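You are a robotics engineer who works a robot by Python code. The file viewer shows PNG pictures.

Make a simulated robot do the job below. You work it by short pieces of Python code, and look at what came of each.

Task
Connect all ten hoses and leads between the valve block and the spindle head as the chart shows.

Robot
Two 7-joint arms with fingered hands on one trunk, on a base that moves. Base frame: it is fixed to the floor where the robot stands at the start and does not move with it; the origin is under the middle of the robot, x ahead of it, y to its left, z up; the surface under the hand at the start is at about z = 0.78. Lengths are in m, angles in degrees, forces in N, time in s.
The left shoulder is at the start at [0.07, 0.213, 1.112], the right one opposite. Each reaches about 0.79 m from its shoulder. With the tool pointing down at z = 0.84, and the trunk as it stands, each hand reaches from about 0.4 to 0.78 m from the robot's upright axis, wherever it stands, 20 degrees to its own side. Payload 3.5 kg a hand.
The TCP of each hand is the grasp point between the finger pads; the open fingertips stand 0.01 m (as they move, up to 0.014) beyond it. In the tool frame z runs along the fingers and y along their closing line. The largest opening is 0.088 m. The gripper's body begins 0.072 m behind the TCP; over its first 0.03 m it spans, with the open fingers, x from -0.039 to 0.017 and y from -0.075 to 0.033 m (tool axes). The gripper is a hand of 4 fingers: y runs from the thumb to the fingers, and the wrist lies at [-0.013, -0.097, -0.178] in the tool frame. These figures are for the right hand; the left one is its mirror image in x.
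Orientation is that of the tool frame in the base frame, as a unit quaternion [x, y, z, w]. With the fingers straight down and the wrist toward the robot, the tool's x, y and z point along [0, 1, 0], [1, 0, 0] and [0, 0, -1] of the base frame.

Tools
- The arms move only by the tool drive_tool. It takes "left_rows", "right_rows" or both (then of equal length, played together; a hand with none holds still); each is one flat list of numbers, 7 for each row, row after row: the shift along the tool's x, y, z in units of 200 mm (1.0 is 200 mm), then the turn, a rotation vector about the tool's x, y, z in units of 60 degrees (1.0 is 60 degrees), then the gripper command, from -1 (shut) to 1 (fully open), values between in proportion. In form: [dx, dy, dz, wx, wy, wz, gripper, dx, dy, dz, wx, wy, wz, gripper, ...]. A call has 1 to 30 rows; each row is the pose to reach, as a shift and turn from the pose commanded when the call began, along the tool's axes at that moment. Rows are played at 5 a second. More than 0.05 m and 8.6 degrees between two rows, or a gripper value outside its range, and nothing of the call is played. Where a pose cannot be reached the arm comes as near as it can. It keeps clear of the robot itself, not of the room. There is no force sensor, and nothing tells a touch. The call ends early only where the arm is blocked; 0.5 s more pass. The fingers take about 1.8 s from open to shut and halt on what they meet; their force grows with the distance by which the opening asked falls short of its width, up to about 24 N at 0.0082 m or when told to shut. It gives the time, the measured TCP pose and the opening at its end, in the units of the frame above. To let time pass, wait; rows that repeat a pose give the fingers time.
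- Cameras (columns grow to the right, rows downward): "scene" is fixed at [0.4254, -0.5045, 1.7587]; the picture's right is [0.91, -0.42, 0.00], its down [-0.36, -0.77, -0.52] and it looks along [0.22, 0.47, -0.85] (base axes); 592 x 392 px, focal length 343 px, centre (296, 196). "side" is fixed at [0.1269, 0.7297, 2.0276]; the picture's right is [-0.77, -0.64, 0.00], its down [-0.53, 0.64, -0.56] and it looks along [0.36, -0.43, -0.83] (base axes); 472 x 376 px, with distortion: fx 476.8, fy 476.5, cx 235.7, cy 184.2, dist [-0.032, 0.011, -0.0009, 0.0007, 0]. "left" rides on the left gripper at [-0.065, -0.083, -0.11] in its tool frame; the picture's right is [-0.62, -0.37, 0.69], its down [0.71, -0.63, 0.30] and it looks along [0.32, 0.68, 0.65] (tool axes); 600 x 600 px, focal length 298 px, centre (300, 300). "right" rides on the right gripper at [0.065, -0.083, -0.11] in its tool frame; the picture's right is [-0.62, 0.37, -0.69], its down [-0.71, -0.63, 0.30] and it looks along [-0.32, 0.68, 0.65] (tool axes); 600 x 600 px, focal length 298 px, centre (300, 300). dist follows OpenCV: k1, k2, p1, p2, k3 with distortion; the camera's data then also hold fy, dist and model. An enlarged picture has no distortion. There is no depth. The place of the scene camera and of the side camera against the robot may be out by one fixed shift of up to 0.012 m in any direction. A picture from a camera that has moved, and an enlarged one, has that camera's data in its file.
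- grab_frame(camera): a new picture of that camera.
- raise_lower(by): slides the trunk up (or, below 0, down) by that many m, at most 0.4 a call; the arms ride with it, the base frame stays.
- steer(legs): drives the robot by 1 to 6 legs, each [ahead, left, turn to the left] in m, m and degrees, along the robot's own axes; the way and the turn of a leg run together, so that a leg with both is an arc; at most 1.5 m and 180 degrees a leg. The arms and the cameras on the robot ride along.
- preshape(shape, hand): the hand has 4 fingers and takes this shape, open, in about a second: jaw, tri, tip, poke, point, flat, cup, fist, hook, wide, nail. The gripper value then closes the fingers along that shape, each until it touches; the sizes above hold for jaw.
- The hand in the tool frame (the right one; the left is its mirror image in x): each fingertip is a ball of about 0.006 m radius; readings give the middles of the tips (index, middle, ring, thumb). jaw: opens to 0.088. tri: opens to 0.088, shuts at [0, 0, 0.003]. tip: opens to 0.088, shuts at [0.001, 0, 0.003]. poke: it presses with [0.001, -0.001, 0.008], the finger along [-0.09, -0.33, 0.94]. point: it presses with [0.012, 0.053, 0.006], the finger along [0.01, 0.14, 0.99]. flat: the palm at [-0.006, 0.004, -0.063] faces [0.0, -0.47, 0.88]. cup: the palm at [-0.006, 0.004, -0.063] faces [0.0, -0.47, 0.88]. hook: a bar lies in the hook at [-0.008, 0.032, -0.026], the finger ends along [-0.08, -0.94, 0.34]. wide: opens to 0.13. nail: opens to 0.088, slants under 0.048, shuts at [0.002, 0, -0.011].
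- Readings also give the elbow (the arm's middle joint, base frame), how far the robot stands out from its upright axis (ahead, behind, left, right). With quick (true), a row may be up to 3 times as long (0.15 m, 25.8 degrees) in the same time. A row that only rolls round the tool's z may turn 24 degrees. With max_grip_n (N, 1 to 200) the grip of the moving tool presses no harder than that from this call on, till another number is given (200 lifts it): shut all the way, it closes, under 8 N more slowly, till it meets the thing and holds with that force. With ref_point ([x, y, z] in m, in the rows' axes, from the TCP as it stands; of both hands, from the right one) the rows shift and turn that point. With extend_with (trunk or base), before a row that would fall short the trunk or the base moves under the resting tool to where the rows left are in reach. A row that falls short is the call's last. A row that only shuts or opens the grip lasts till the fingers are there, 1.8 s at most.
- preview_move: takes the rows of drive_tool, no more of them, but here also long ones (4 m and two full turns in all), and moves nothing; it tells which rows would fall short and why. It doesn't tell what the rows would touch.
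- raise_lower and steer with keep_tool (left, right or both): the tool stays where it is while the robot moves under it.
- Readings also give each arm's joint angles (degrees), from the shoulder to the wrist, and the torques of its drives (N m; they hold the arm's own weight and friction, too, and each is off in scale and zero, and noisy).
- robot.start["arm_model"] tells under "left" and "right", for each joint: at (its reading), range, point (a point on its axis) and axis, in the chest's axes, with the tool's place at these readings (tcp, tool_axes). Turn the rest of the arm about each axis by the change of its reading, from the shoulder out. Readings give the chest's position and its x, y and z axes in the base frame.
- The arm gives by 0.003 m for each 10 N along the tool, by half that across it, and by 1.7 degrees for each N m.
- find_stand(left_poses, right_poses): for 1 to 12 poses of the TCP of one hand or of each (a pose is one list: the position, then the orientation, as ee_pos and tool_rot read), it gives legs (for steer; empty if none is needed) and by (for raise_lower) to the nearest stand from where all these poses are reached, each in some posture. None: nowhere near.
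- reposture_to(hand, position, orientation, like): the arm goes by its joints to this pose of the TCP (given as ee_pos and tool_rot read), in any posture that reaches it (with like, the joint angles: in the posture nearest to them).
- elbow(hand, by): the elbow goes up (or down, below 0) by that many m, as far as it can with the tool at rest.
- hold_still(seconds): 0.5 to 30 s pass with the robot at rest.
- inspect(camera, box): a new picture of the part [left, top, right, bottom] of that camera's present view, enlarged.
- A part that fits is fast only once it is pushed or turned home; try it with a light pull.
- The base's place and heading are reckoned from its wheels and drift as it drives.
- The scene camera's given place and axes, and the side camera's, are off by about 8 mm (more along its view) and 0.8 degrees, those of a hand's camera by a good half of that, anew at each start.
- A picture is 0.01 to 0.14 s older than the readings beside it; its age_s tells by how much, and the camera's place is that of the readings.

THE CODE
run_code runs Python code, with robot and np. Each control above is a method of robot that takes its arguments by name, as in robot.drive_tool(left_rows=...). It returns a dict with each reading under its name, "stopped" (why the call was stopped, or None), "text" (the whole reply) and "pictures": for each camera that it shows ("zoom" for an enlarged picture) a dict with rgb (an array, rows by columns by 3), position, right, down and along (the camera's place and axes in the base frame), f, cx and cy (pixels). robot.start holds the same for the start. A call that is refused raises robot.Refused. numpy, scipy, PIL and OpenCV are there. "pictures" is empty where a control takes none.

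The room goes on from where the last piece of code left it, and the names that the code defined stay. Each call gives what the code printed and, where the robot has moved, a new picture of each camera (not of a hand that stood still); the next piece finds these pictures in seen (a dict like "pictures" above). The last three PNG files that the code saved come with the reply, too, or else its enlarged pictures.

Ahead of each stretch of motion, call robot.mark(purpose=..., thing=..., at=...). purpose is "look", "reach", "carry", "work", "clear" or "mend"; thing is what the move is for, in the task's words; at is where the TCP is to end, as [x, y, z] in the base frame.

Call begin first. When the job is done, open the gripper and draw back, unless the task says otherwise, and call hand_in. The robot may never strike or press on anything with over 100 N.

Request:
begin()

```text
The code runs in /workdir/runs/start0.
time_s: 0.0
left_ee_pos: [0.4974, 0.2615, 1.0391]
left_tool_rot: [0.707, 0.708, -0.001, -0.001]
left_opening: 0.0879
left_shape: jaw
left_fingertips: [[-0.0045, 0.0491, 0.0017], [0.0092, 0.0499, 0.0028], [0.0227, 0.0504, -0.0006], [0.0003, -0.0499, 0.0011]]
left_joint angles: [166.4, -0.3, -14.8, 118.7, -11.8, -11.4, -6.9]
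left_joint torques: [9.43, -0.06, -0.86, -3.5, -0.16, 0.44, 0.0]
left_elbow: [0.1663, 0.2193, 1.3921]
right_ee_pos: [0.5258, -0.1998, 1.1696]
right_tool_rot: [0.707, 0.707, -0.001, 0.0]
right_opening: 0.0876
right_shape: jaw
right_fingertips: [[0.0047, 0.0489, 0.0014], [-0.0091, 0.0499, 0.0027], [-0.023, 0.0502, -0.0005], [0.0002, -0.0496, 0.0014]]
right_joint angles: [165.0, 22.0, 33.0, 95.7, 46.5, -30.9, -22.1]
right_joint torques: [7.91, 0.49, 2.19, -6.49, -0.39, 0.43, 0.09]
right_elbow: [0.1663, -0.3068, 1.3758]
trunk travel left (down, up): [-0.675, 0.165]
robot x, y, heading: [0.0006, -0.0005, -0.2]
stands out: [0.589, 0.265, 0.315, 0.383]
chest position: [0.0033, -0.0017, 1.1109]
chest axes: [[1.0, 0.0, -0.0026], [0.0, 1.0, 0.0001], [0.0026, -0.0001, 1.0]]
at 0 s; pictures: scene, right, left, side
```

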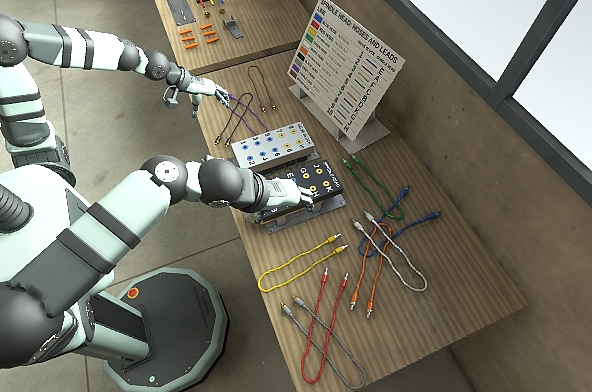

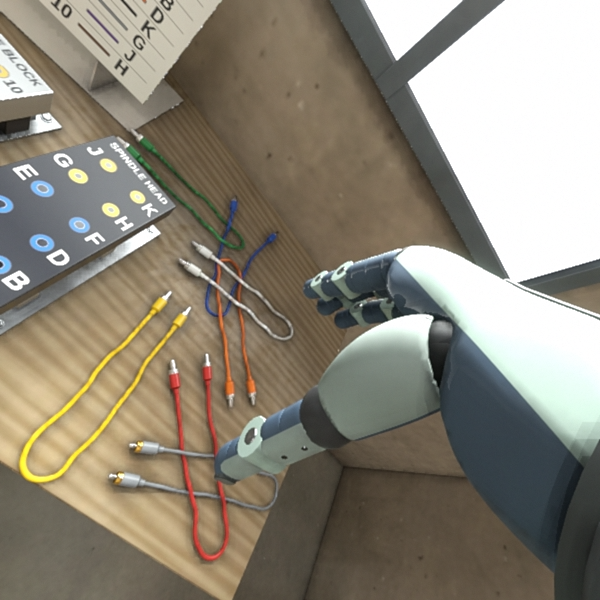

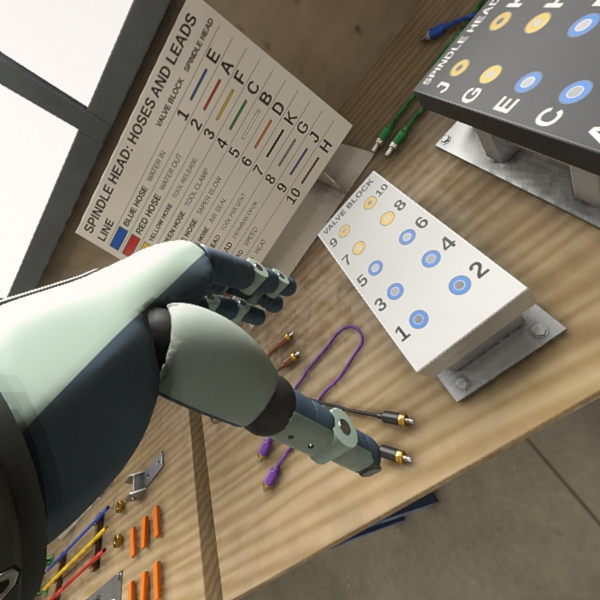

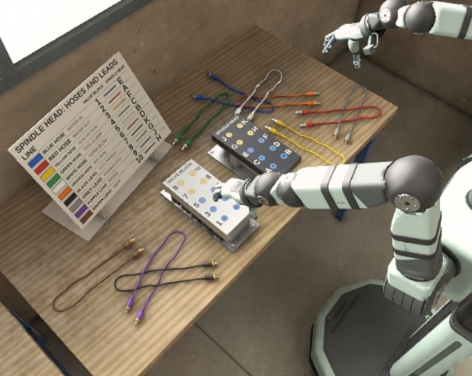

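```python
import numpy as np, json
from PIL import Image
print(robot.start.keys())
for k,v in robot.start['pictures'].items():
    print(k,{a:b for a,b in v.items() if a!='rgb'})
print(robot.start['arm_model'])
r=robot.inspect(camera='side',box=[0,40,190,240])
r=robot.inspect(camera='left',box=[60,0,360,300])
r=robot.inspect(camera='scene',box=[280,0,420,150])
```

```text
dict_keys(['stopped', 'text', 'time_s', 'left_ee_pos', 'left_tool_rot', 'left_opening', 'left_shape', 'left_fingertips', 'left_joint angles', 'left_joint torques', 'left_elbow', 'right_ee_pos', 'right_tool_rot', 'right_opening', 'right_shape', 'right_fingertips', 'right_joint angles', 'right_joint torques', 'right_elbow', 'trunk travel left (down, up)', 'robot x, y, heading', 'stands out', 'chest position', 'chest axes', 'pictures', 'arm_model'])
scene {'position': array([ 0.4254, -0.5045,  1.7587]), 'right': array([ 0.906 , -0.4232,  0.    ]), 'down': array([-0.3607, -0.7723, -0.5229]), 'along': array([ 0.2213,  0.4737, -0.8524]), 'f': 343.0, 'cx': 296.0, 'cy': 196.0, 'age_s': 0.026}
right {'position': array([ 0.4426, -0.1343,  1.2784]), 'right': array([ 0.3694, -0.6208,  0.6916]), 'down': array([-0.6304, -0.7141, -0.3042]), 'along': array([ 0.6827, -0.3236, -0.6551]), 'f': 298.1, 'cx': 300.0, 'cy': 300.0, 'age_s': 0.048}
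left {'position': array([0.4155, 0.1956, 1.1501]), 'right': array([-0.3698, -0.6202, -0.6918]), 'down': array([-0.6292,  0.715 , -0.3046]), 'along': array([ 0.6837,  0.3226, -0.6547]), 'f': 298.1, 'cx': 300.0, 'cy': 300.0, 'age_s': 0.028}
side {'position': array([0.1269, 0.7297, 2.0276]), 'right': array([-0.7711, -0.6368,  0.    ]), 'down': array([-0.5283,  0.6398, -0.5582]), 'along': array([ 0.3554, -0.4304, -0.8297]), 'f': 476.8, 'cx': 235.7, 'cy': 184.2, 'fy': 476.5, 'dist': array([-0.032 ,  0.011 , -0.0009,  0.0007,  0.    ]), 'model': 'radial', 'age_s': 0.044}
{'left': {'at': [166.41, -0.26, -14.81, 118.66, -11.81, -11.4, -6.94], 'range': [[-66.0, 170.0], [-23.0, 147.0], [-147.0, 147.0], [2.0, 144.0], [-84.0, 84.0], [-115.0, 115.0], [-172.0, 172.0]], 'point': [[0.0671, 0.1455, 0.0003], [0.0671, 0.213, 0.0003], [0.0877, 0.2126, 0.0864], [0.1629, 0.219, 0.2808], [0.3401, 0.2726, 0.1556], [0.3943, 0.2744, 0.1077], [0.4276, 0.2744, 0.064]], 'axis': [[0.0, -1.0, 0.0001], [-0.9726, 0.0, 0.2325], [-0.2325, 0.0045, -0.9726], [-0.2475, 0.9668, 0.0637], [0.6551, 0.1186, 0.7462], [0.0963, -0.9927, 0.0733], [-0.6051, 0.0001, 0.7961]], 'slides': [False, False, False, False, False, False, False], 'tcp': [0.4919, 0.2617, -0.0697], 'tool_axes': [[0.0, 1.0, -0.0001], [1.0, 0.0, 0.0041], [0.0041, -0.0001, -1.0]]}, 'right': {'at': [165.03, 22.02, 32.98, 95.7, 46.54, -30.93, -22.09], 'range': [[-66.0, 170.0], [-23.0, 147.0], [-147.0, 147.0], [2.0, 144.0], [-84.0, 84.0], [-115.0, 115.0], [-172.0, 172.0]], 'point': [[0.0671, -0.1453, 0.0003], [0.0671, -0.2128, 0.0004], [0.0881, -0.246, 0.0797], [0.1621, -0.3088, 0.2643], [0.3565, -0.1986, 0.2665], [0.4215, -0.2126, 0.2379], [0.4547, -0.2126, 0.1942]], 'axis': [[0.0, -1.0, 0.0001], [0.9667, 0.0, -0.2559], [0.2372, -0.3748, 0.8962], [-0.4458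, 0.7777, 0.4432], [-0.3218, 0.3228, -0.8901], [-0.2996, -0.9265, -0.2277], [0.6051, 0.0, -0.7961]], 'slides': [False, False, False, False, False, False, False], 'tcp': [0.5191, -0.2, 0.0605], 'tool_axes': [[0.0002, 1.0, 0.0002], [1.0, -0.0002, 0.0041], [0.0041, 0.0002, -1.0]]}}
at 0 s; pictures: 002_zoom.png, 003_zoom.png, 004_zoom.png
```

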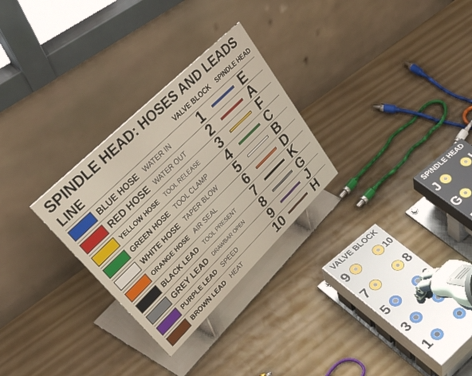

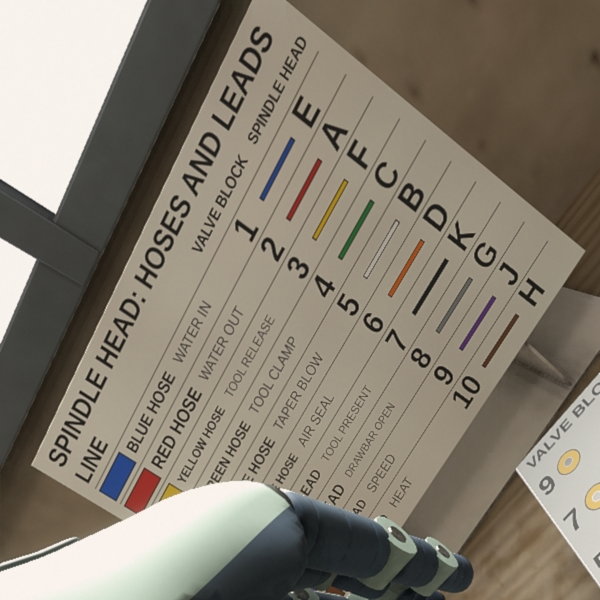

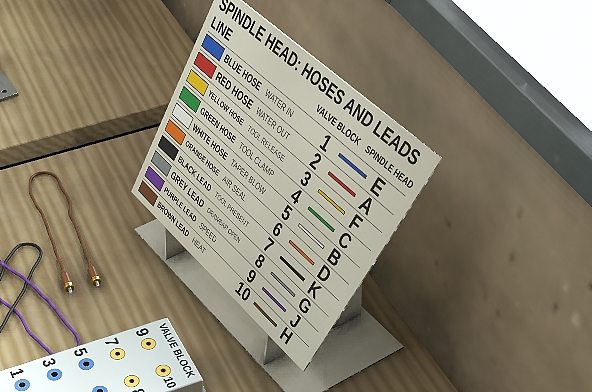

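```python
r=robot.inspect(camera='scene',box=[210,100,360,240])
r=robot.inspect(camera='scene',box=[240,140,470,392])
r=robot.inspect(camera='side',box=[150,90,320,260])
```

```text
at 0 s; pictures: 005_zoom.png, 006_zoom.png, 007_zoom.png
```

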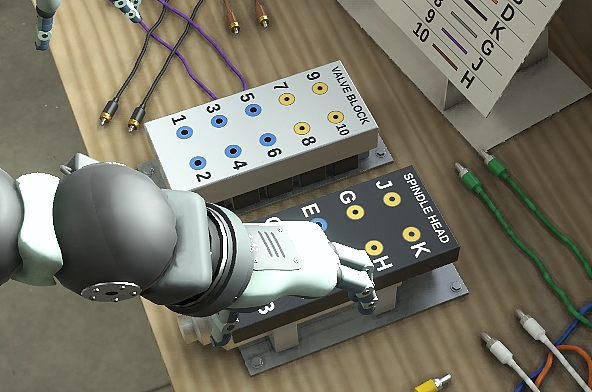

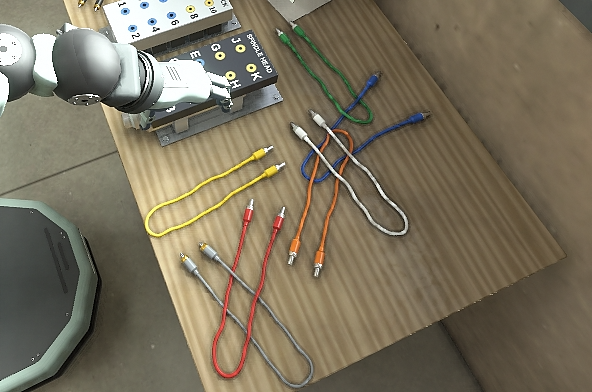

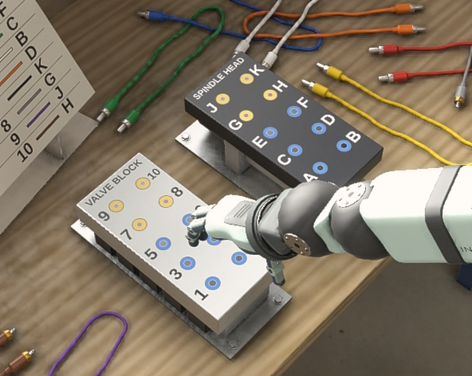

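```python
r=robot.inspect(camera='left',box=[330,370,450,490])
r=robot.inspect(camera='right',box=[130,270,260,400])
r=robot.inspect(camera='right',box=[90,410,190,510])
```

```text
at 0 s; pictures: 008_zoom.png, 009_zoom.png, 010_zoom.png
```

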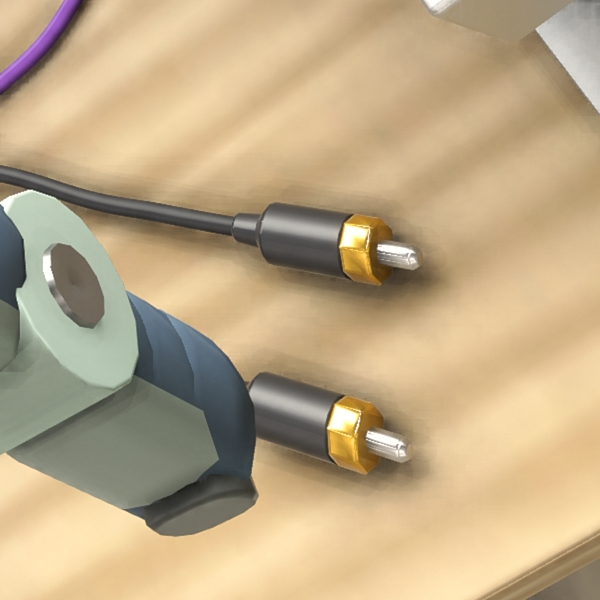

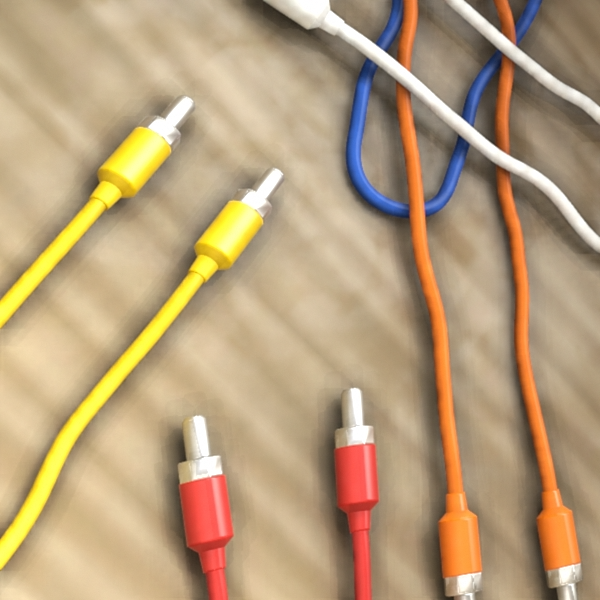

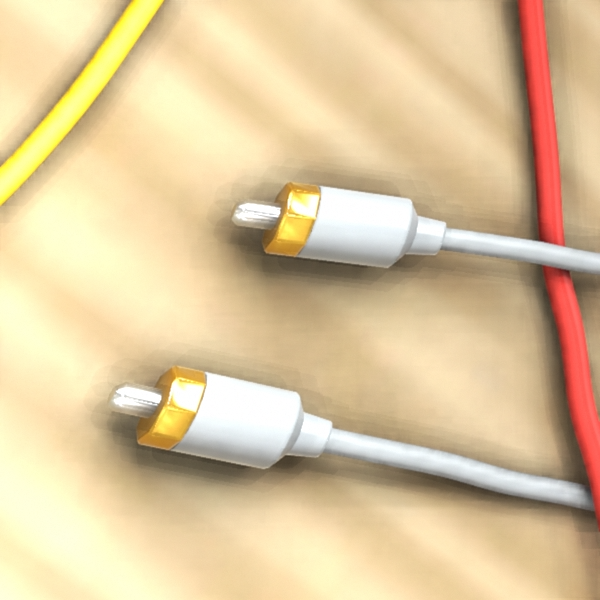

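```python
r=robot.inspect(camera='left',box=[310,160,570,420])
r=robot.inspect(camera='right',box=[0,110,200,310])
r=robot.inspect(camera='side',box=[40,210,240,340])
```

```text
at 0 s; pictures: 011_zoom.png, 012_zoom.png, 013_zoom.png
```

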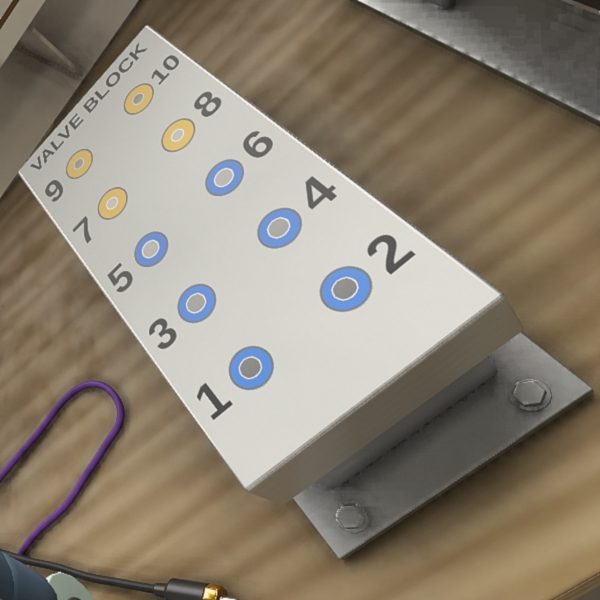

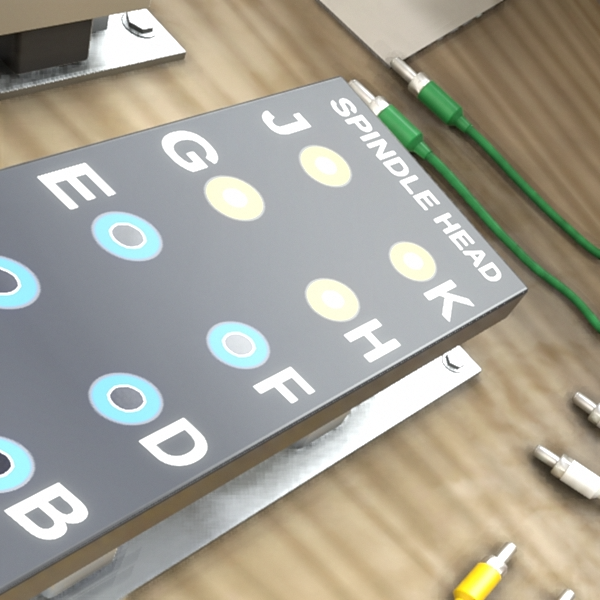

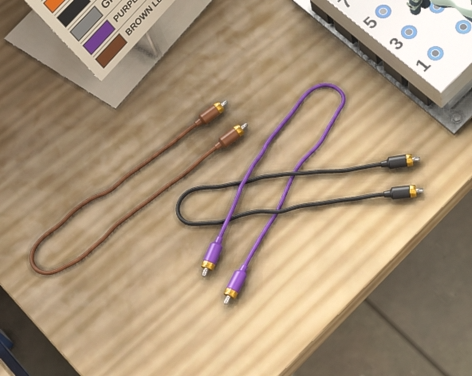

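```python
import numpy as np, cv2, pickle, os
from PIL import Image, ImageDraw
from scipy.spatial.transform import Rotation as Rot
from scipy.optimize import least_squares
np.set_printoptions(precision=4,suppress=True,linewidth=160)
def camR(p): return np.stack([p['right'],p['down'],p['along']],1)
def ortho(R):
    u,s,vt=np.linalg.svd(R); return u@vt
def proj(p,X):
    c=(np.atleast_2d(X)-p['position'])@camR(p)
    return np.stack([p['f']*c[:,0]/c[:,2]+p['cx'],p.get('fy',p['f'])*c[:,1]/c[:,2]+p['cy']],1)
def ray(p,uv):
    d=camR(p)@np.array([(uv[0]-p['cx'])/p['f'],(uv[1]-p['cy'])/p.get('fy',p['f']),1.0]); return d/np.linalg.norm(d)
def onz(p,uv,z):
    d=ray(p,uv); return p['position']+d*(z-p['position'][2])/d[2]
def tri(obs):
    A=np.zeros((3,3));b=np.zeros(3)
    for p,uv in obs:
        d=ray(p,uv);M=np.eye(3)-np.outer(d,d);A+=M;b+=M@p['position']
    X=np.linalg.solve(A,b)
    return X,[float(np.linalg.norm(np.cross(X-p['position'],ray(p,uv)))) for p,uv in obs]
def zoom(cam,box):
    r=robot.inspect(camera=cam,box=[int(round(b)) for b in box]); p=r['pictures']['zoom']; p['cam']=cam; return p
Z={}
Z['sV']=zoom('scene',[235,115,325,175])
Z['sS']=zoom('scene',[260,155,350,215])
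Z['lV']=zoom('left',[390,250,490,350])
for k in Z: print(k,{a:b for a,b in Z[k].items() if a!='rgb'},Z[k]['rgb'].shape)
```

```text
sV {'position': array([ 0.4254, -0.5045,  1.7587]), 'right': array([ 0.906 , -0.4232,  0.    ]), 'down': array([-0.3607, -0.7723, -0.5229]), 'along': array([ 0.2213,  0.4737, -0.8524]), 'f': 2240.6, 'cx': 400.5, 'cy': 529.2, 'age_s': 0.026, 'cam': 'scene'} (392, 592, 3)
sS {'position': array([ 0.4254, -0.5045,  1.7587]), 'right': array([ 0.906 , -0.4232,  0.    ]), 'down': array([-0.3607, -0.7723, -0.5229]), 'along': array([ 0.2213,  0.4737, -0.8524]), 'f': 2240.6, 'cx': 237.2, 'cy': 267.9, 'age_s': 0.026, 'cam': 'scene'} (392, 592, 3)
lV {'position': array([0.4155, 0.1956, 1.1501]), 'right': array([-0.3698, -0.6202, -0.6918]), 'down': array([-0.6292,  0.715 , -0.3046]), 'along': array([ 0.6837,  0.3226, -0.6547]), 'f': 1788.5, 'cx': -540.0, 'cy': 300.0, 'age_s': 0.028, 'cam': 'left'} (600, 600, 3)
at 0 s; pictures: 014_zoom.png, 015_zoom.png, 016_zoom.png
```

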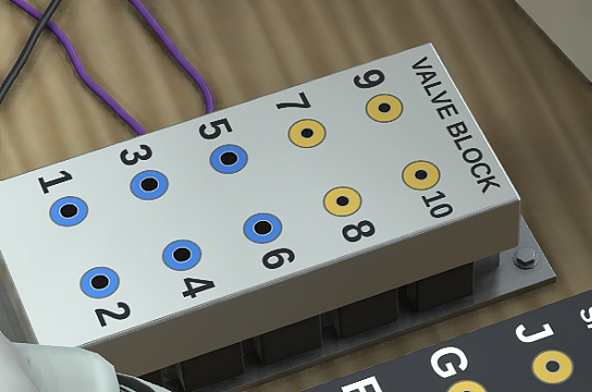

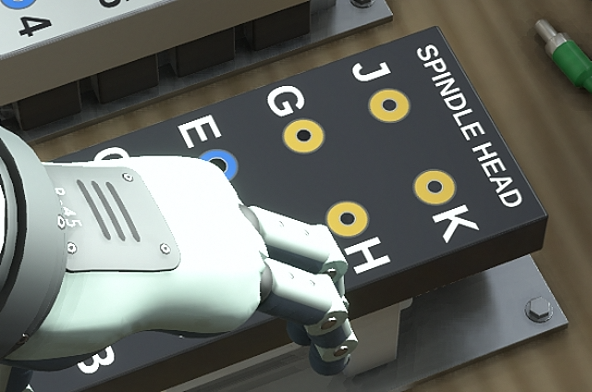

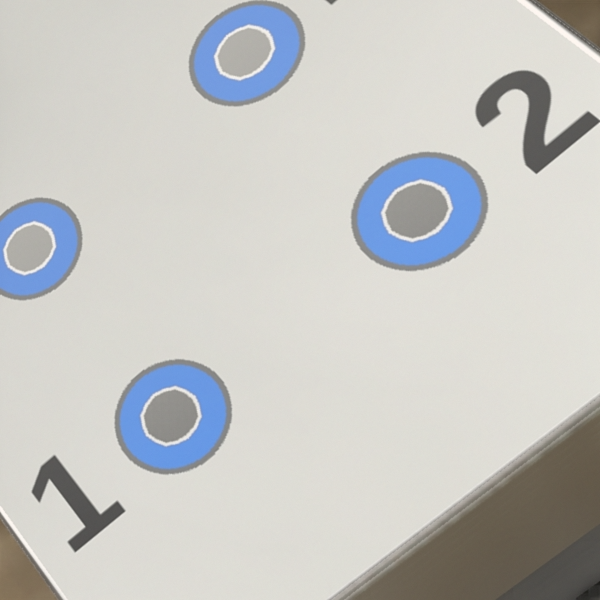

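```python
import time
P0=robot.start['pictures']
t=time.time()
Z['dV']=zoom('side',[165,160,265,240]); 
Z['dS']=zoom('side',[205,100,305,180]); 
Z['lS']=zoom('left',[410,0,600,190])
print(time.time()-t)
X,e=tri([(Z['sV'],(68,211)),(Z['lV'],(172,416))]);print(X,e)
X,e=tri([(Z['sV'],(100,282)),(Z['lV'],(418,211))]);print(X,e)
X,e=tri([(Z['sV'],(384,108)),(P0['left'],(344.5,231))]);print(X,e)
X,e=tri([(Z['sS'],(389,105)),(P0['left'],(459,68)),(P0['right'],(108,165))]);print(X,e)
print(os.listdir('.'))
```

```text
3.0484302043914795
[0.5776 0.2372 0.8572] [0.008885188745109816, 0.008885188745110014]
[0.5745 0.1858 0.8594] [0.009688936441410367, 0.009688936441410573]
[0.7557 0.2285 0.8582] [0.009059827107787927, 0.009059827107788064]
[0.7375 0.0194 0.8991] [0.01320733602095434, 0.009610015997622106, 0.007549115872498952]
['now.json', '.link', '.new', '.mark', '.shown', 'printed.txt', 'pics']
at 0 s; pictures: 017_zoom.png, 018_zoom.png, 019_zoom.png
```

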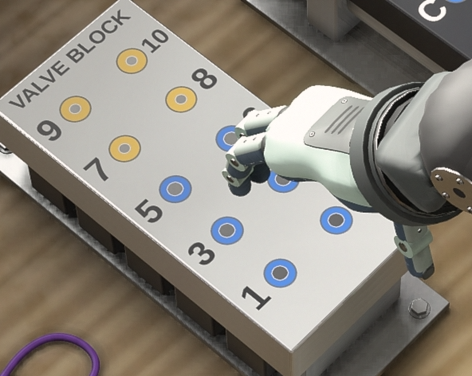

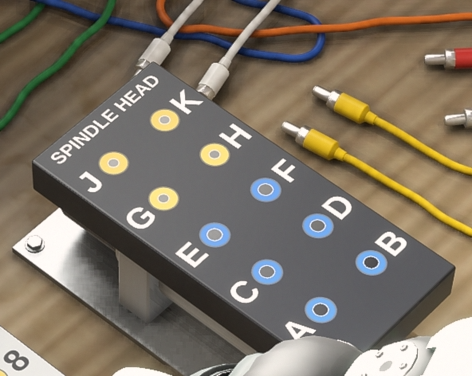

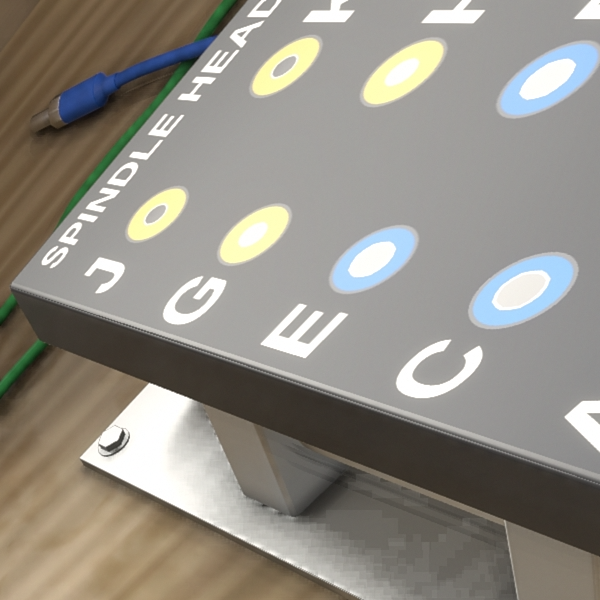

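```python
def n2pix(p,n): return np.array([p['f']*n[0]+p['cx'],p.get('fy',p['f'])*n[1]+p['cy']])
def pix2n(p,uv): return np.array([(uv[0]-p['cx'])/p['f'],(uv[1]-p['cy'])/p.get('fy',p['f'])])
def fitcircle(P):
    A=np.c_[2*P,np.ones(len(P))];s=np.linalg.lstsq(A,(P**2).sum(1),rcond=None)[0]
    c=s[:2];r=np.sqrt(s[2]+c@c)
    return c,r,np.linalg.norm(P-c,axis=1)-r
def rectify(p,c,half=0.016,res=0.0001,R=None):
    n=int(round(2*half/res)); g=(np.arange(n)+0.5)*res-half
    ex,ey=(np.array([0,-1.,0]),np.array([-1.,0,0])) if R is None else R
    X=c+g[None,:,None]*ex+g[:,None,None]*ey
    uv=proj(p,X.reshape(-1,3)).reshape(n,n,2).astype(np.float32)-0.5
    return cv2.remap(p['rgb'],uv[...,0],uv[...,1],cv2.INTER_LINEAR)
def ring(p,uv,z,nz=None):
    # outer edge of the coloured ring, circle fit on plane z
    c=onz(p,uv,z); 
    for it in range(3):
        ang=np.linspace(0,2*np.pi,72,endpoint=False); rr=np.arange(0.0055,0.0135,0.00005)
        X=c+np.stack([np.cos(ang)[:,None]*rr,np.sin(ang)[:,None]*rr,0*ang[:,None]*rr],-1)
        q=proj(p,X.reshape(-1,3)).reshape(len(ang),len(rr),2).astype(np.float32)-0.5
        im=cv2.remap(p['rgb'].astype(np.float32),q[...,0],q[...,1],cv2.INTER_LINEAR,borderValue=0)
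        ch=im[...,2]-im[...,0]
        ref=np.median(ch[:,(rr>0.0062)&(rr<0.0072)]); bg=np.median(ch[:,rr>0.012])
        s=(ch-bg)/(ref-bg)
        pts=[]
        for i in range(len(ang)):
            k=np.where((s[i,:-1]>=0.5)&(s[i,1:]<0.5))[0]
            if len(k)==0: continue
            k=k[-1]; r=rr[k]+(s[i,k]-0.5)/(s[i,k]-s[i,k+1])*0.00005
            pts.append(c[:2]+r*np.array([np.cos(ang[i]),np.sin(ang[i])]))
        pts=np.array(pts)
        if len(pts)<20: return None
        m=np.ones(len(pts),bool)
        for j in range(4):
            cc,r,e=fitcircle(pts[m]); e=np.linalg.norm(pts-cc,axis=1)-r; m=np.abs(e)<max(0.00025,2*np.median(np.abs(e)))
        c=np.r_[cc,z]
    return dict(uv=proj(p,c)[0],c=c,r=r,n=int(m.sum()),rms=float(np.std(e[m])))
Z['sV2']=Z['sV']
Z['lV2']=zoom('left',[325,185,425,285]); Z['lV3']=zoom('left',[375,215,475,315])
Z['rS1']=zoom('right',[55,145,155,245]); Z['rS2']=zoom('right',[0,170,120,290])
```

```text
at 0 s; pictures: 021_zoom.png, 022_zoom.png, 023_zoom.png
```

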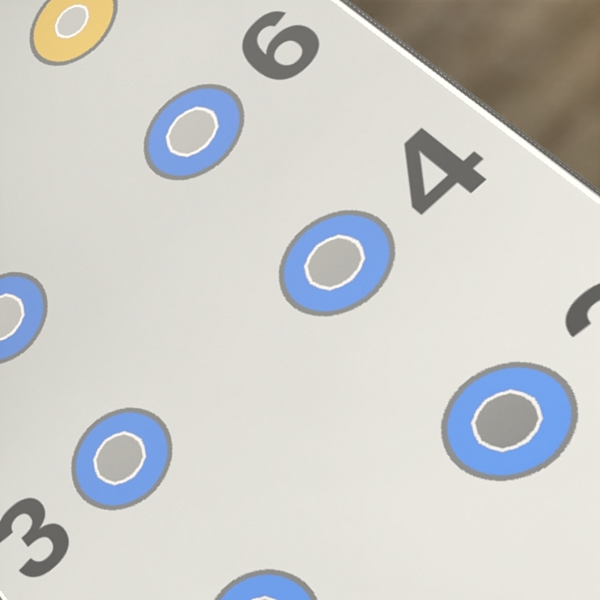

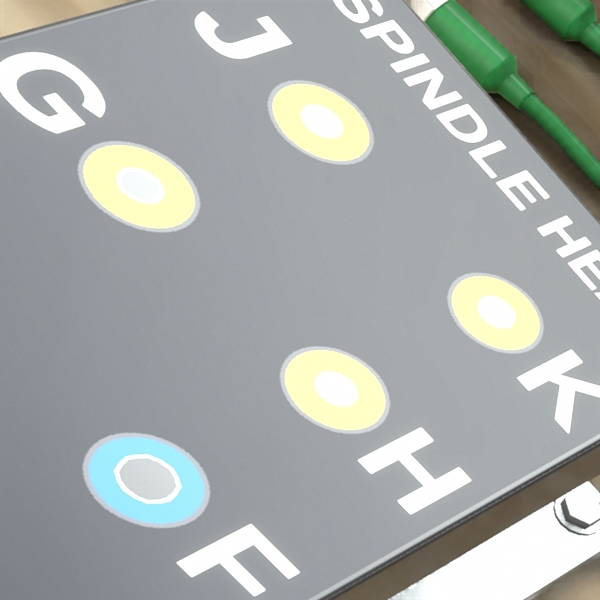

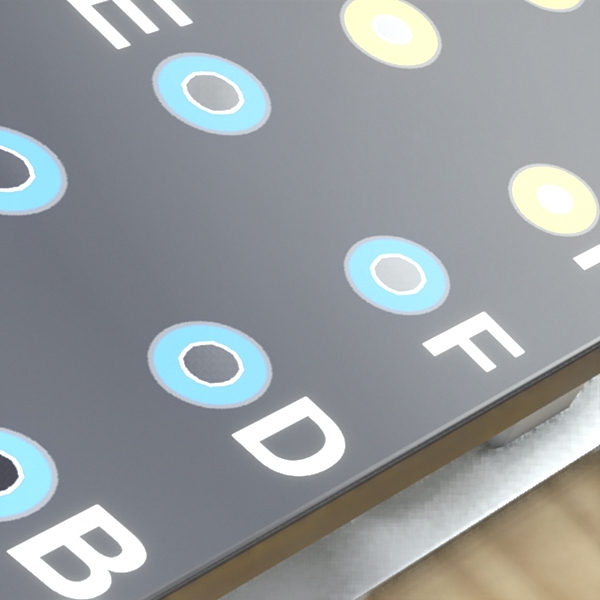

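```python
zV,zS=0.858,0.899
man={
 'sV':{'1':(68,211),'2':(100,282),'3':(149,185),'4':(182,254),'5':(229,159),'6':(262,228),'7':(306,133),'8':(342,201),'9':(384,108),'10':(421,175)},
 'sS':{'J':(389,105),'K':(435,187),'G':(303,136),'H':(347,219)},
 'dV':{'1':(280,273),'2':(336,220),'3':(227,230),'5':(175,189),'7':(124,148),'8':(181,99),'9':(75,109),'10':(132,61)},
 'dS':{'A':(320,309),'B':(371,262),'C':(267,271),'D':(317,225),'E':(214,234),'F':(265,189),'G':(163,198),'H':(214,154),'J':(113,163),'K':(164,120)},
 'lV':{'1':(172,416),'2':(418,211)},
 'lV3':{'3':(121,458),'4':(336,262),'6':(193,132)},
 'lS':{'J':(157,214),'K':(286,66),'G':(255,234),'H':(402,72),'E':(374,259),'C':(522,290)},
 'rS1':{'J':(320,122),'K':(495,312),'G':(139,186),'H':(335,390),'F':(146,480)},
 'rS2':{'E':(212,93),'D':(210,364)},
}
lv2={}
for k,uv in {'5':(375.5,268),'7':(359,248),'8':(387,218.5),'9':(344.5,231),'10':(370,203)}.items():
    lv2[k]=tuple(n2pix(Z['lV2'],pix2n(P0['left'],uv)))
man['lV2']=lv2
OBS=[] # (view id, point name, normalised coords, sigma)
for zk,d in man.items():
    for k,uv in d.items():
        r=ring(Z[zk],uv,zV if k.isdigit() else zS)
        print(zk,k,r['c'],round(r['r']*1000,2),r['n'],round(r['rms']*1000,3),r['uv']-uv)
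        OBS.append((Z[zk]['cam']+'0',k,pix2n(Z[zk],r['uv']),0.5/Z[zk]['f']))
```

```text
sV 1 [0.5855 0.2431 0.858 ] 9.12 72 0.063 [0.7419 0.4264]
sV 2 [0.5834 0.193  0.858 ] 9.14 72 0.06 [-0.2258  0.6182]
sV 3 [0.6297 0.2419 0.858 ] 9.14 72 0.06 [0.3036 0.1213]
sV 4 [0.6276 0.1918 0.858 ] 9.15 72 0.053 [-0.175   1.1762]
sV 5 [0.674  0.2407 0.858 ] 9.13 72 0.063 [-0.2328  0.1245]
sV 6 [0.6719 0.1905 0.858 ] 9.15 72 0.054 [0.704  0.1865]
sV 7 [0.7184 0.2395 0.858 ] 9.15 72 0.067 [1.0953 0.5147]
sV 8 [0.7163 0.1892 0.858 ] 9.14 72 0.054 [0.4477 0.5909]
sV 9 [0.7628 0.2383 0.858 ] 9.15 72 0.07 [0.3327 0.2416]
sV 10 [0.7607 0.188  0.858 ] 9.16 72 0.059 [0.0303 0.3693]
sS J [0.7515 0.0243 0.899 ] 9.1 72 0.048 [0.3396 0.5683]
sS K [ 0.7494 -0.0257  0.899 ] 9.11 72 0.046 [-0.3466  0.2911]
sS G [0.7073 0.0257 0.899 ] 9.11 72 0.056 [0.6519 0.034 ]
sS H [ 0.7052 -0.0243  0.899 ] 9.11 72 0.041 [0.3321 0.1173]
dV 1 [0.5789 0.2323 0.858 ] 9.22 72 0.021 [0.3169 0.1779]
dV 2 [0.5765 0.1822 0.858 ] 9.22 72 0.021 [0.4145 0.3226]
dV 3 [0.6231 0.2301 0.858 ] 9.22 72 0.019 [0.2305 0.663 ]
dV 5 [0.6673 0.228  0.858 ] 9.22 72 0.016 [0.4111 0.1655]
dV 7 [0.7114 0.2259 0.858 ] 9.11 72 0.024 [0.8378 0.628 ]
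dV 8 [0.709  0.1758 0.858 ] 9.12 72 0.022 [0.2528 0.4454]
dV 9 [0.7556 0.2237 0.858 ] 9.11 72 0.021 [0.4135 0.0595]
dV 10 [0.7532 0.1736 0.858 ] 9.11 72 0.02 [-0.0775  0.0138]
dS A [0.567  0.0247 0.899 ] 9.16 72 0.054 [0.8932 0.9471]
dS B [ 0.5646 -0.0252  0.899 ] 9.16 72 0.052 [0.3874 0.7707]
dS C [0.6109 0.0225 0.899 ] 9.15 72 0.043 [0.2911 0.9879]
dS D [ 0.6085 -0.0273  0.899 ] 9.15 72 0.046 [0.9979 0.9132]
dS E [0.6549 0.0204 0.899 ] 9.14 72 0.033 [0.9299 0.9053]
dS F [ 0.6525 -0.0295  0.899 ] 9.15 72 0.036 [0.8084 0.8743]
dS G [0.6989 0.0183 0.899 ] 9.16 72 0.038 [0.7461 0.6479]
dS H [ 0.6965 -0.0316  0.899 ] 9.15 72 0.041 [0.7658 0.6454]
dS J [0.7429 0.0161 0.899 ] 9.13 72 0.039 [0.6864 0.1991]
dS K [ 0.7405 -0.0338  0.899 ] 9.13 72 0.029 [0.8619 0.1865]
lV 1 [0.5678 0.2332 0.858 ] 9.25 72 0.025 [-0.0646  0.4697]
lV 2 [0.5649 0.1826 0.858 ] 9.25 72 0.024 [-0.0889  0.1082]
lV3 3 [0.6122 0.2307 0.858 ] 9.23 72 0.027 [-0.1898  0.673 ]
lV3 4 [0.6093 0.1801 0.858 ] 9.22 72 0.025 [-0.2775  1.0354]
lV3 6 [0.6535 0.1777 0.858 ] 9.21 72 0.027 [0.028  0.0294]
lS J [0.7265 0.0152 0.899 ] 9.13 72 0.044 [-0.714   0.5681]
lS K [ 0.7236 -0.034   0.899 ] 9.1 72 0.039 [-0.9413  0.8187]
lS G [0.6834 0.0173 0.899 ] 9.19 72 0.049 [-1.393   0.9481]
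lS H [ 0.6805 -0.0319  0.899 ] 9.17 72 0.046 [0.5209 0.6491]
lS E [0.6402 0.0195 0.899 ] 9.11 72 0.036 [-1.2987  0.8401]
lS C [0.5969 0.0217 0.899 ] 9.07 72 0.031 [-0.2793  1.0035]
rS1 J [0.7307 0.0224 0.899 ] 9.28 72 0.054 [1.7232 0.4905]
rS1 K [ 0.7289 -0.0276  0.899 ] 9.28 72 0.047 [1.4119 1.0768]
rS1 G [0.6864 0.0238 0.899 ] 9.27 72 0.046 [1.1055 0.7594]
rS1 H [ 0.6846 -0.0262  0.899 ] 9.28 72 0.045 [0.9777 0.0594]
rS1 F [ 0.6404 -0.0247  0.899 ] 9.23 72 0.036 [1.604 0.365]
rS2 E [0.6422 0.0252 0.899 ] 9.27 72 0.044 [0.9377 0.8751]
rS2 D [ 0.5963 -0.0233  0.899 ] 9.23 72 0.033 [1.2816 0.8225]
lV2 5 [0.6564 0.2282 0.858 ] 9.21 72 0.029 [-0.3129  0.1961]
lV2 7 [0.7006 0.2257 0.858 ] 9.16 72 0.034 [-1.6705  0.8926]
lV2 8 [0.6976 0.1752 0.858 ] 9.16 72 0.031 [0.8951 0.6762]
lV2 9 [0.7446 0.2232 0.858 ] 9.15 72 0.034 [-0.9818  0.2847]
lV2 10 [0.7416 0.1728 0.858 ] 9.14 72 0.034 [ 0.2867 -0.5241]
at 0 s; pictures: none, as the robot has not moved
```

```python
VN=['1','2','3','4','5','6','7','8','9','10']; SN=list('ABCDEFGHJK')
def sockets(b):
    S={}
    for names,(x,y,z,yaw) in ((VN,b[0:4]),(SN,b[4:8])):
        c,s=np.cos(yaw),np.sin(yaw)
        for i,n in enumerate(names):
            u=(i//2-2)*b[8]; v=(0.5-(i%2))*b[9]
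            S[n]=np.array([x+c*u-s*v,y+s*u+c*v,z])
    return S
VIEW={c+'0':dict(cam=c,pos=P0[c]['position'].copy(),R=ortho(camR(P0[c]))) for c in P0}
CAMS=['scene','side','left','right']
def corr(v,d):  # d: shift (3) and rotation (3) in the camera's own axes
    return v['pos']+v['R']@d[:3], v['R']@Rot.from_rotvec(d[3:]).as_matrix()
def res0(x):
    D={c:x[6*i:6*i+6] for i,c in enumerate(CAMS)}; S=sockets(x[24:34]); r=[]
    for v,k,n,s in OBS:
        pos,R=corr(VIEW[v],D[VIEW[v]['cam']]); c=(S[k]-pos)@R
        r+=list((c[:2]/c[2]-n)/s)
    for c in CAMS:
        sp,sr=(0.009,np.radians(0.6)) if c in('scene','side') else (0.003,np.radians(0.35))
        r+=list(D[c][:3]/sp)+list(D[c][3:]/sr)
    return np.array(r)
x0=np.r_[np.zeros(24),0.66,0.205,0.858,-0.04,0.65,0,0.899,-0.04,0.044,0.05]
sol=least_squares(res0,x0,x_scale=0.001); x=sol.x
print(np.sqrt(np.mean(sol.fun[:-24]**2)))
cov=np.linalg.inv(sol.jac.T@sol.jac); sd=np.sqrt(np.diag(cov))
for i,c in enumerate(CAMS): print(c,x[6*i:6*i+3]*1000,np.degrees(x[6*i+3:6*i+6]))
print(x[24:34],sd[24:34])
DC={c:x[6*i:6*i+6].copy() for i,c in enumerate(CAMS)}; BL=x[24:34].copy(); S=sockets(BL)
def fix(p,cam=None):
    cam=cam or p['cam']; q=dict(p); pos,R=corr(dict(pos=p['position'],R=ortho(camR(p))),DC[cam])
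    q['position']=pos;q['right'],q['down'],q['along']=R.T; q['cam']=cam; return q
for k in S: print(k,S[k])
```

```text
0.10159404035039679
scene [-5.4316  3.9943 -2.7545] [-0.3774 -0.6496  0.699 ]
side [6.7165 3.0854 3.6668] [-0.1025  0.1157 -0.1069]
left [-0.1858  1.7764 -0.5884] [-0.0152 -0.2828 -0.5995]
right [ 1.7437 -1.5697  1.7635] [-0.6975 -0.1232  0.2474]
[ 0.6509  0.2049  0.865  -0.0467  0.6411 -0.0034  0.9008 -0.0462  0.0437  0.0496] [0.0027 0.0024 0.0033 0.0035 0.0026 0.0022 0.0031 0.0035 0.0003 0.0003]
1 [0.5648 0.2337 0.865 ]
2 [0.5625 0.1842 0.865 ]
3 [0.6084 0.2317 0.865 ]
4 [0.6061 0.1821 0.865 ]
5 [0.652  0.2297 0.865 ]
6 [0.6497 0.1801 0.865 ]
7 [0.6956 0.2276 0.865 ]
8 [0.6933 0.1781 0.865 ]
9 [0.7392 0.2256 0.865 ]
10 [0.7369 0.176  0.865 ]
A [0.555  0.0254 0.9008]
B [ 0.5527 -0.0241  0.9008]
C [0.5987 0.0234 0.9008]
D [ 0.5964 -0.0262  0.9008]
E [0.6423 0.0214 0.9008]
F [ 0.64   -0.0282  0.9008]
G [0.6859 0.0194 0.9008]
H [ 0.6836 -0.0302  0.9008]
J [0.7295 0.0174 0.9008]
K [ 0.7272 -0.0322  0.9008]
at 0 s; pictures: none, as the robot has not moved
```

```python
def res1(x): return np.r_[res0(x),(x[32]-0.044)/0.00005,(x[33]-0.05)/0.00005]
sol=least_squares(res1,x,x_scale=0.001); x=sol.x
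DC={c:x[6*i:6*i+6].copy() for i,c in enumerate(CAMS)}; BL=x[24:34].copy(); S=sockets(BL); print(BL)
def rawcam(cam):
    p=dict(CUR[cam]); p['cam']=cam; return p
CUR=dict(P0)
def pixof(cam,X):
    p=fix(rawcam(cam)); c=(np.asarray(X)-p['position'])@camR(p); n=c[:2]/c[2]
    if 'dist' in p and p['dist'] is not None:
        k=p['dist']; r2=n@n; n=n*(1+k[0]*r2+k[1]*r2*r2)
    return n2pix(p,n),c[2]
def zat(cam,X,mag=6):
    uv,d=pixof(cam,X); H,W=CUR[cam]['rgb'].shape[:2]; w,h=W/mag,H/mag
    l=min(max(uv[0]-w/2,0),W-w); t=min(max(uv[1]-h/2,0),H-h)
    return zoom(cam,[l,t,l+w,t+h])
def topview(p,z,x0,x1,y0,y1,res=0.001,grid=0.05):
    nx=int(round((x1-x0)/res));ny=int(round((y1-y0)/res))
    xs=x1-(np.arange(nx)+.5)*res; ys=y1-(np.arange(ny)+.5)*res
    X=np.stack([np.repeat(xs[:,None],ny,1),np.repeat(ys[None],nx,0),np.full((nx,ny),z)],-1)
    uv=proj(p,X.reshape(-1,3)).reshape(nx,ny,2).astype(np.float32)-.5
    im=cv2.remap(p['rgb'],uv[...,0],uv[...,1],cv2.INTER_LINEAR)
    if grid:
        ov=im.copy()
        for gx in np.arange(np.ceil(x0/grid)*grid,x1,grid):
            r=int((x1-gx)/res); cv2.line(ov,(0,r),(ny,r),(0,255,255),1); cv2.putText(im,'%.2f'%gx,(2,r-2),0,0.4,(255,255,0),1);cv2.putText(ov,'%.2f'%gx,(2,r-2),0,0.4,(255,255,0),1)
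        for gy in np.arange(np.ceil(y0/grid)*grid,y1,grid):
            c=int((y1-gy)/res); cv2.line(ov,(c,0),(c,nx),(0,255,255),1); cv2.putText(im,'%.2f'%gy,(c+2,12),0,0.4,(255,255,0),1);cv2.putText(ov,'%.2f'%gy,(c+2,12),0,0.4,(255,255,0),1)
        im=cv2.addWeighted(im,0.75,ov,0.25,0)
    return im
def save(name,im): Image.fromarray(im).save(name+'.png')
a=fix(zoom('scene',[190,140,560,392])); b=fix(zoom('side',[150,50,400,200])); c=fix(zoom('side',[30,160,270,350]))
save('tvR',topview(a,0.783,0.35,1.1,-0.75,0.1,0.0008))
save('tvR2',topview(b,0.783,0.35,1.1,-0.75,0.1,0.0008))
save('tvL',topview(c,0.783,0.35,1.1,0.05,0.8,0.0008))
```

```text
[ 0.6527  0.206   0.862  -0.0466  0.6429 -0.0038  0.898  -0.0463  0.044   0.05  ]
at 0 s; pictures: tvR.png, tvR2.png, tvL.png
```

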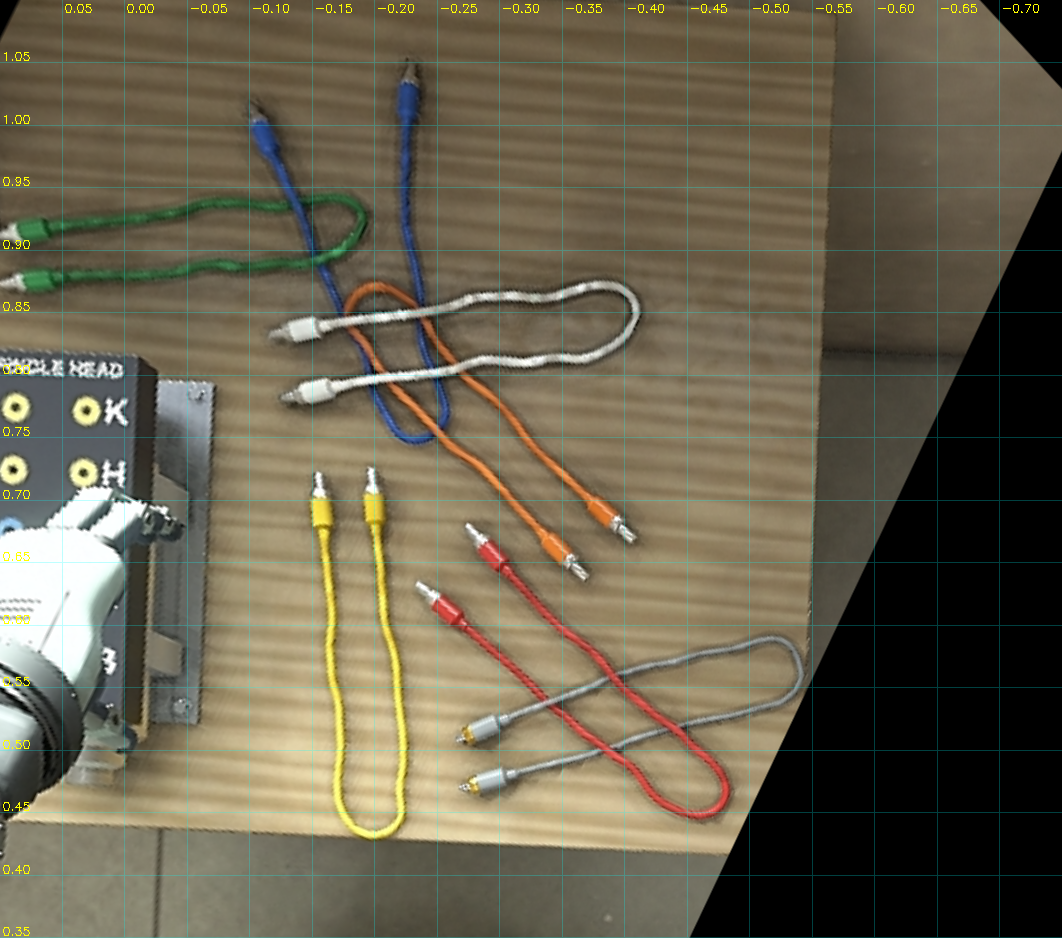

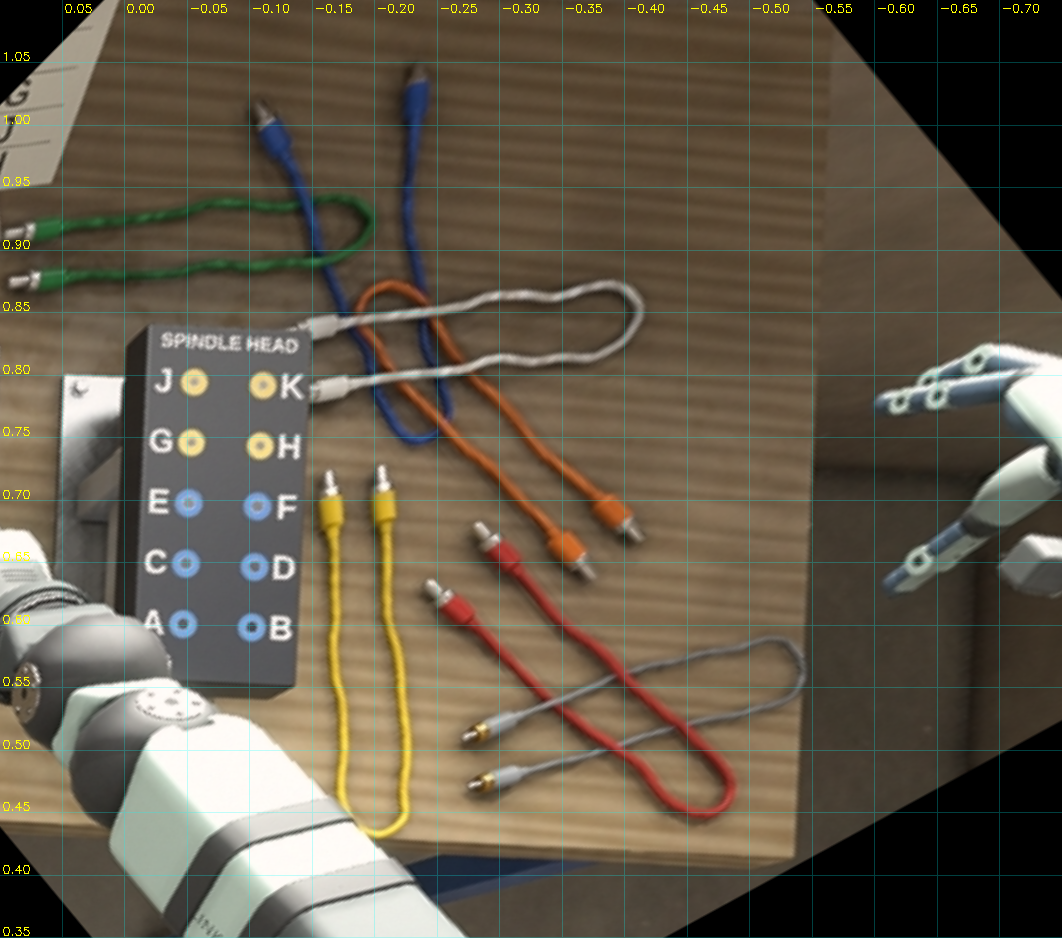

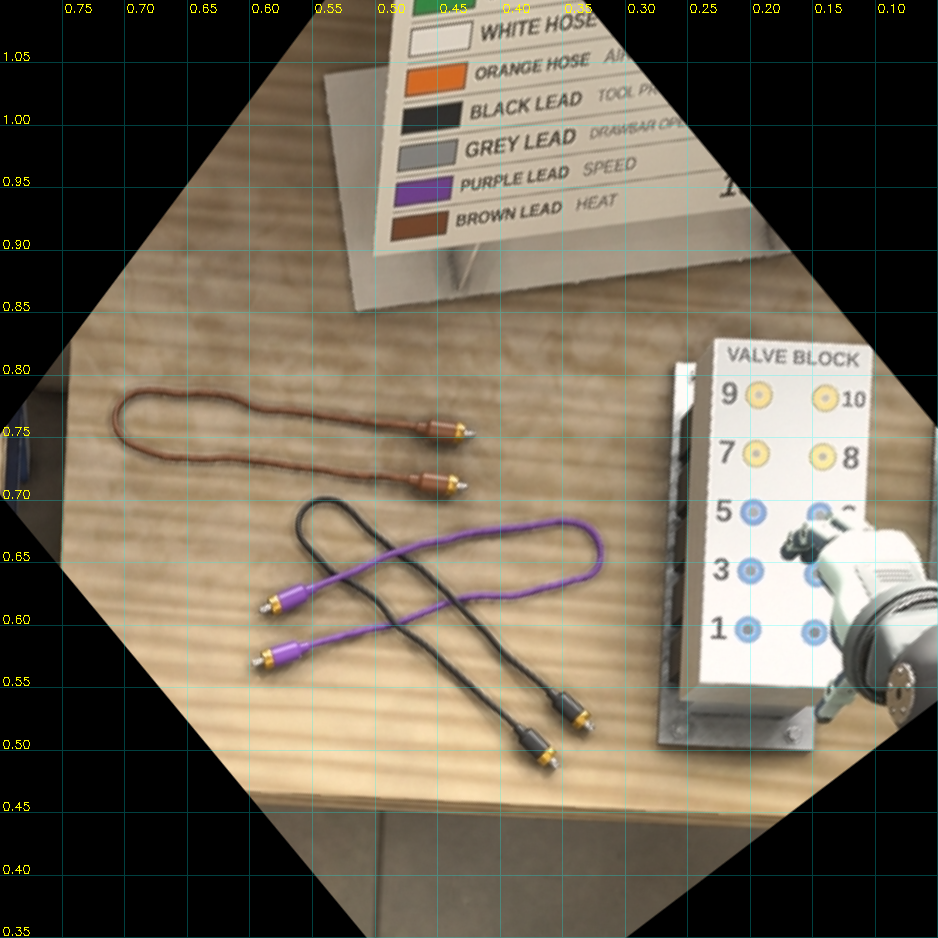

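```python
def sideview(p,c,a,L=0.04,Wd=0.016,res=0.0001):
    # picture in the plane through axis a at c that faces the camera
    v=c-p['position']; w=np.cross(v,a); w/=np.linalg.norm(w)
    s=np.arange(-L,L,res)+res/2; t=np.arange(-Wd,Wd,res)+res/2
    X=c+s[None,:,None]*a+t[:,None,None]*w
    uv=proj(p,X.reshape(-1,3)).reshape(len(t),len(s),2).astype(np.float32)-.5
    im=cv2.remap(p['rgb'],uv[...,0],uv[...,1],cv2.INTER_CUBIC)
    for k in np.arange(-L,L+1e-9,0.005):
        u=int(round((k+L)/res)); cv2.line(im,(u,0),(u,14 if round(k*1000)%10==0 else 7),(0,255,255),1)
        if round(k*1000)%10==0: cv2.putText(im,'%d'%round(k*1000),(u+2,26),0,0.4,(0,255,255),1)
    for k in np.arange(-0.015,0.0151,0.005):
        u=int(round((k+Wd)/res)); cv2.line(im,(0,u),(10,u),(0,255,255),1);cv2.line(im,(len(s)-10,u),(len(s),u),(0,255,255),1)
    return im
def dirv(deg): return np.array([np.cos(np.radians(deg)),np.sin(np.radians(deg)),0])
cY=np.array([0.69,-0.159,0.789]); aY=dirv(3)
cG=np.array([0.475,-0.295,0.789]); aG=dirv(103)
cK=np.array([0.535,0.347,0.789]); aK=dirv(-137)
PY=[zat(c,cY) for c in('right','scene','side')]; PG=[zat(c,cG) for c in('right','scene','side')]; PK=[zat(c,cK) for c in('left','scene','side')]
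save('pY',np.vstack([sideview(fix(p),cY,aY) for p in PY]))
save('pG',np.vstack([sideview(fix(p),cG,aG) for p in PG]))
save('pK',np.vstack([sideview(fix(p),cK,aK) for p in PK]))
```

```text
at 0 s; pictures: pY.png, pG.png, pK.png
```

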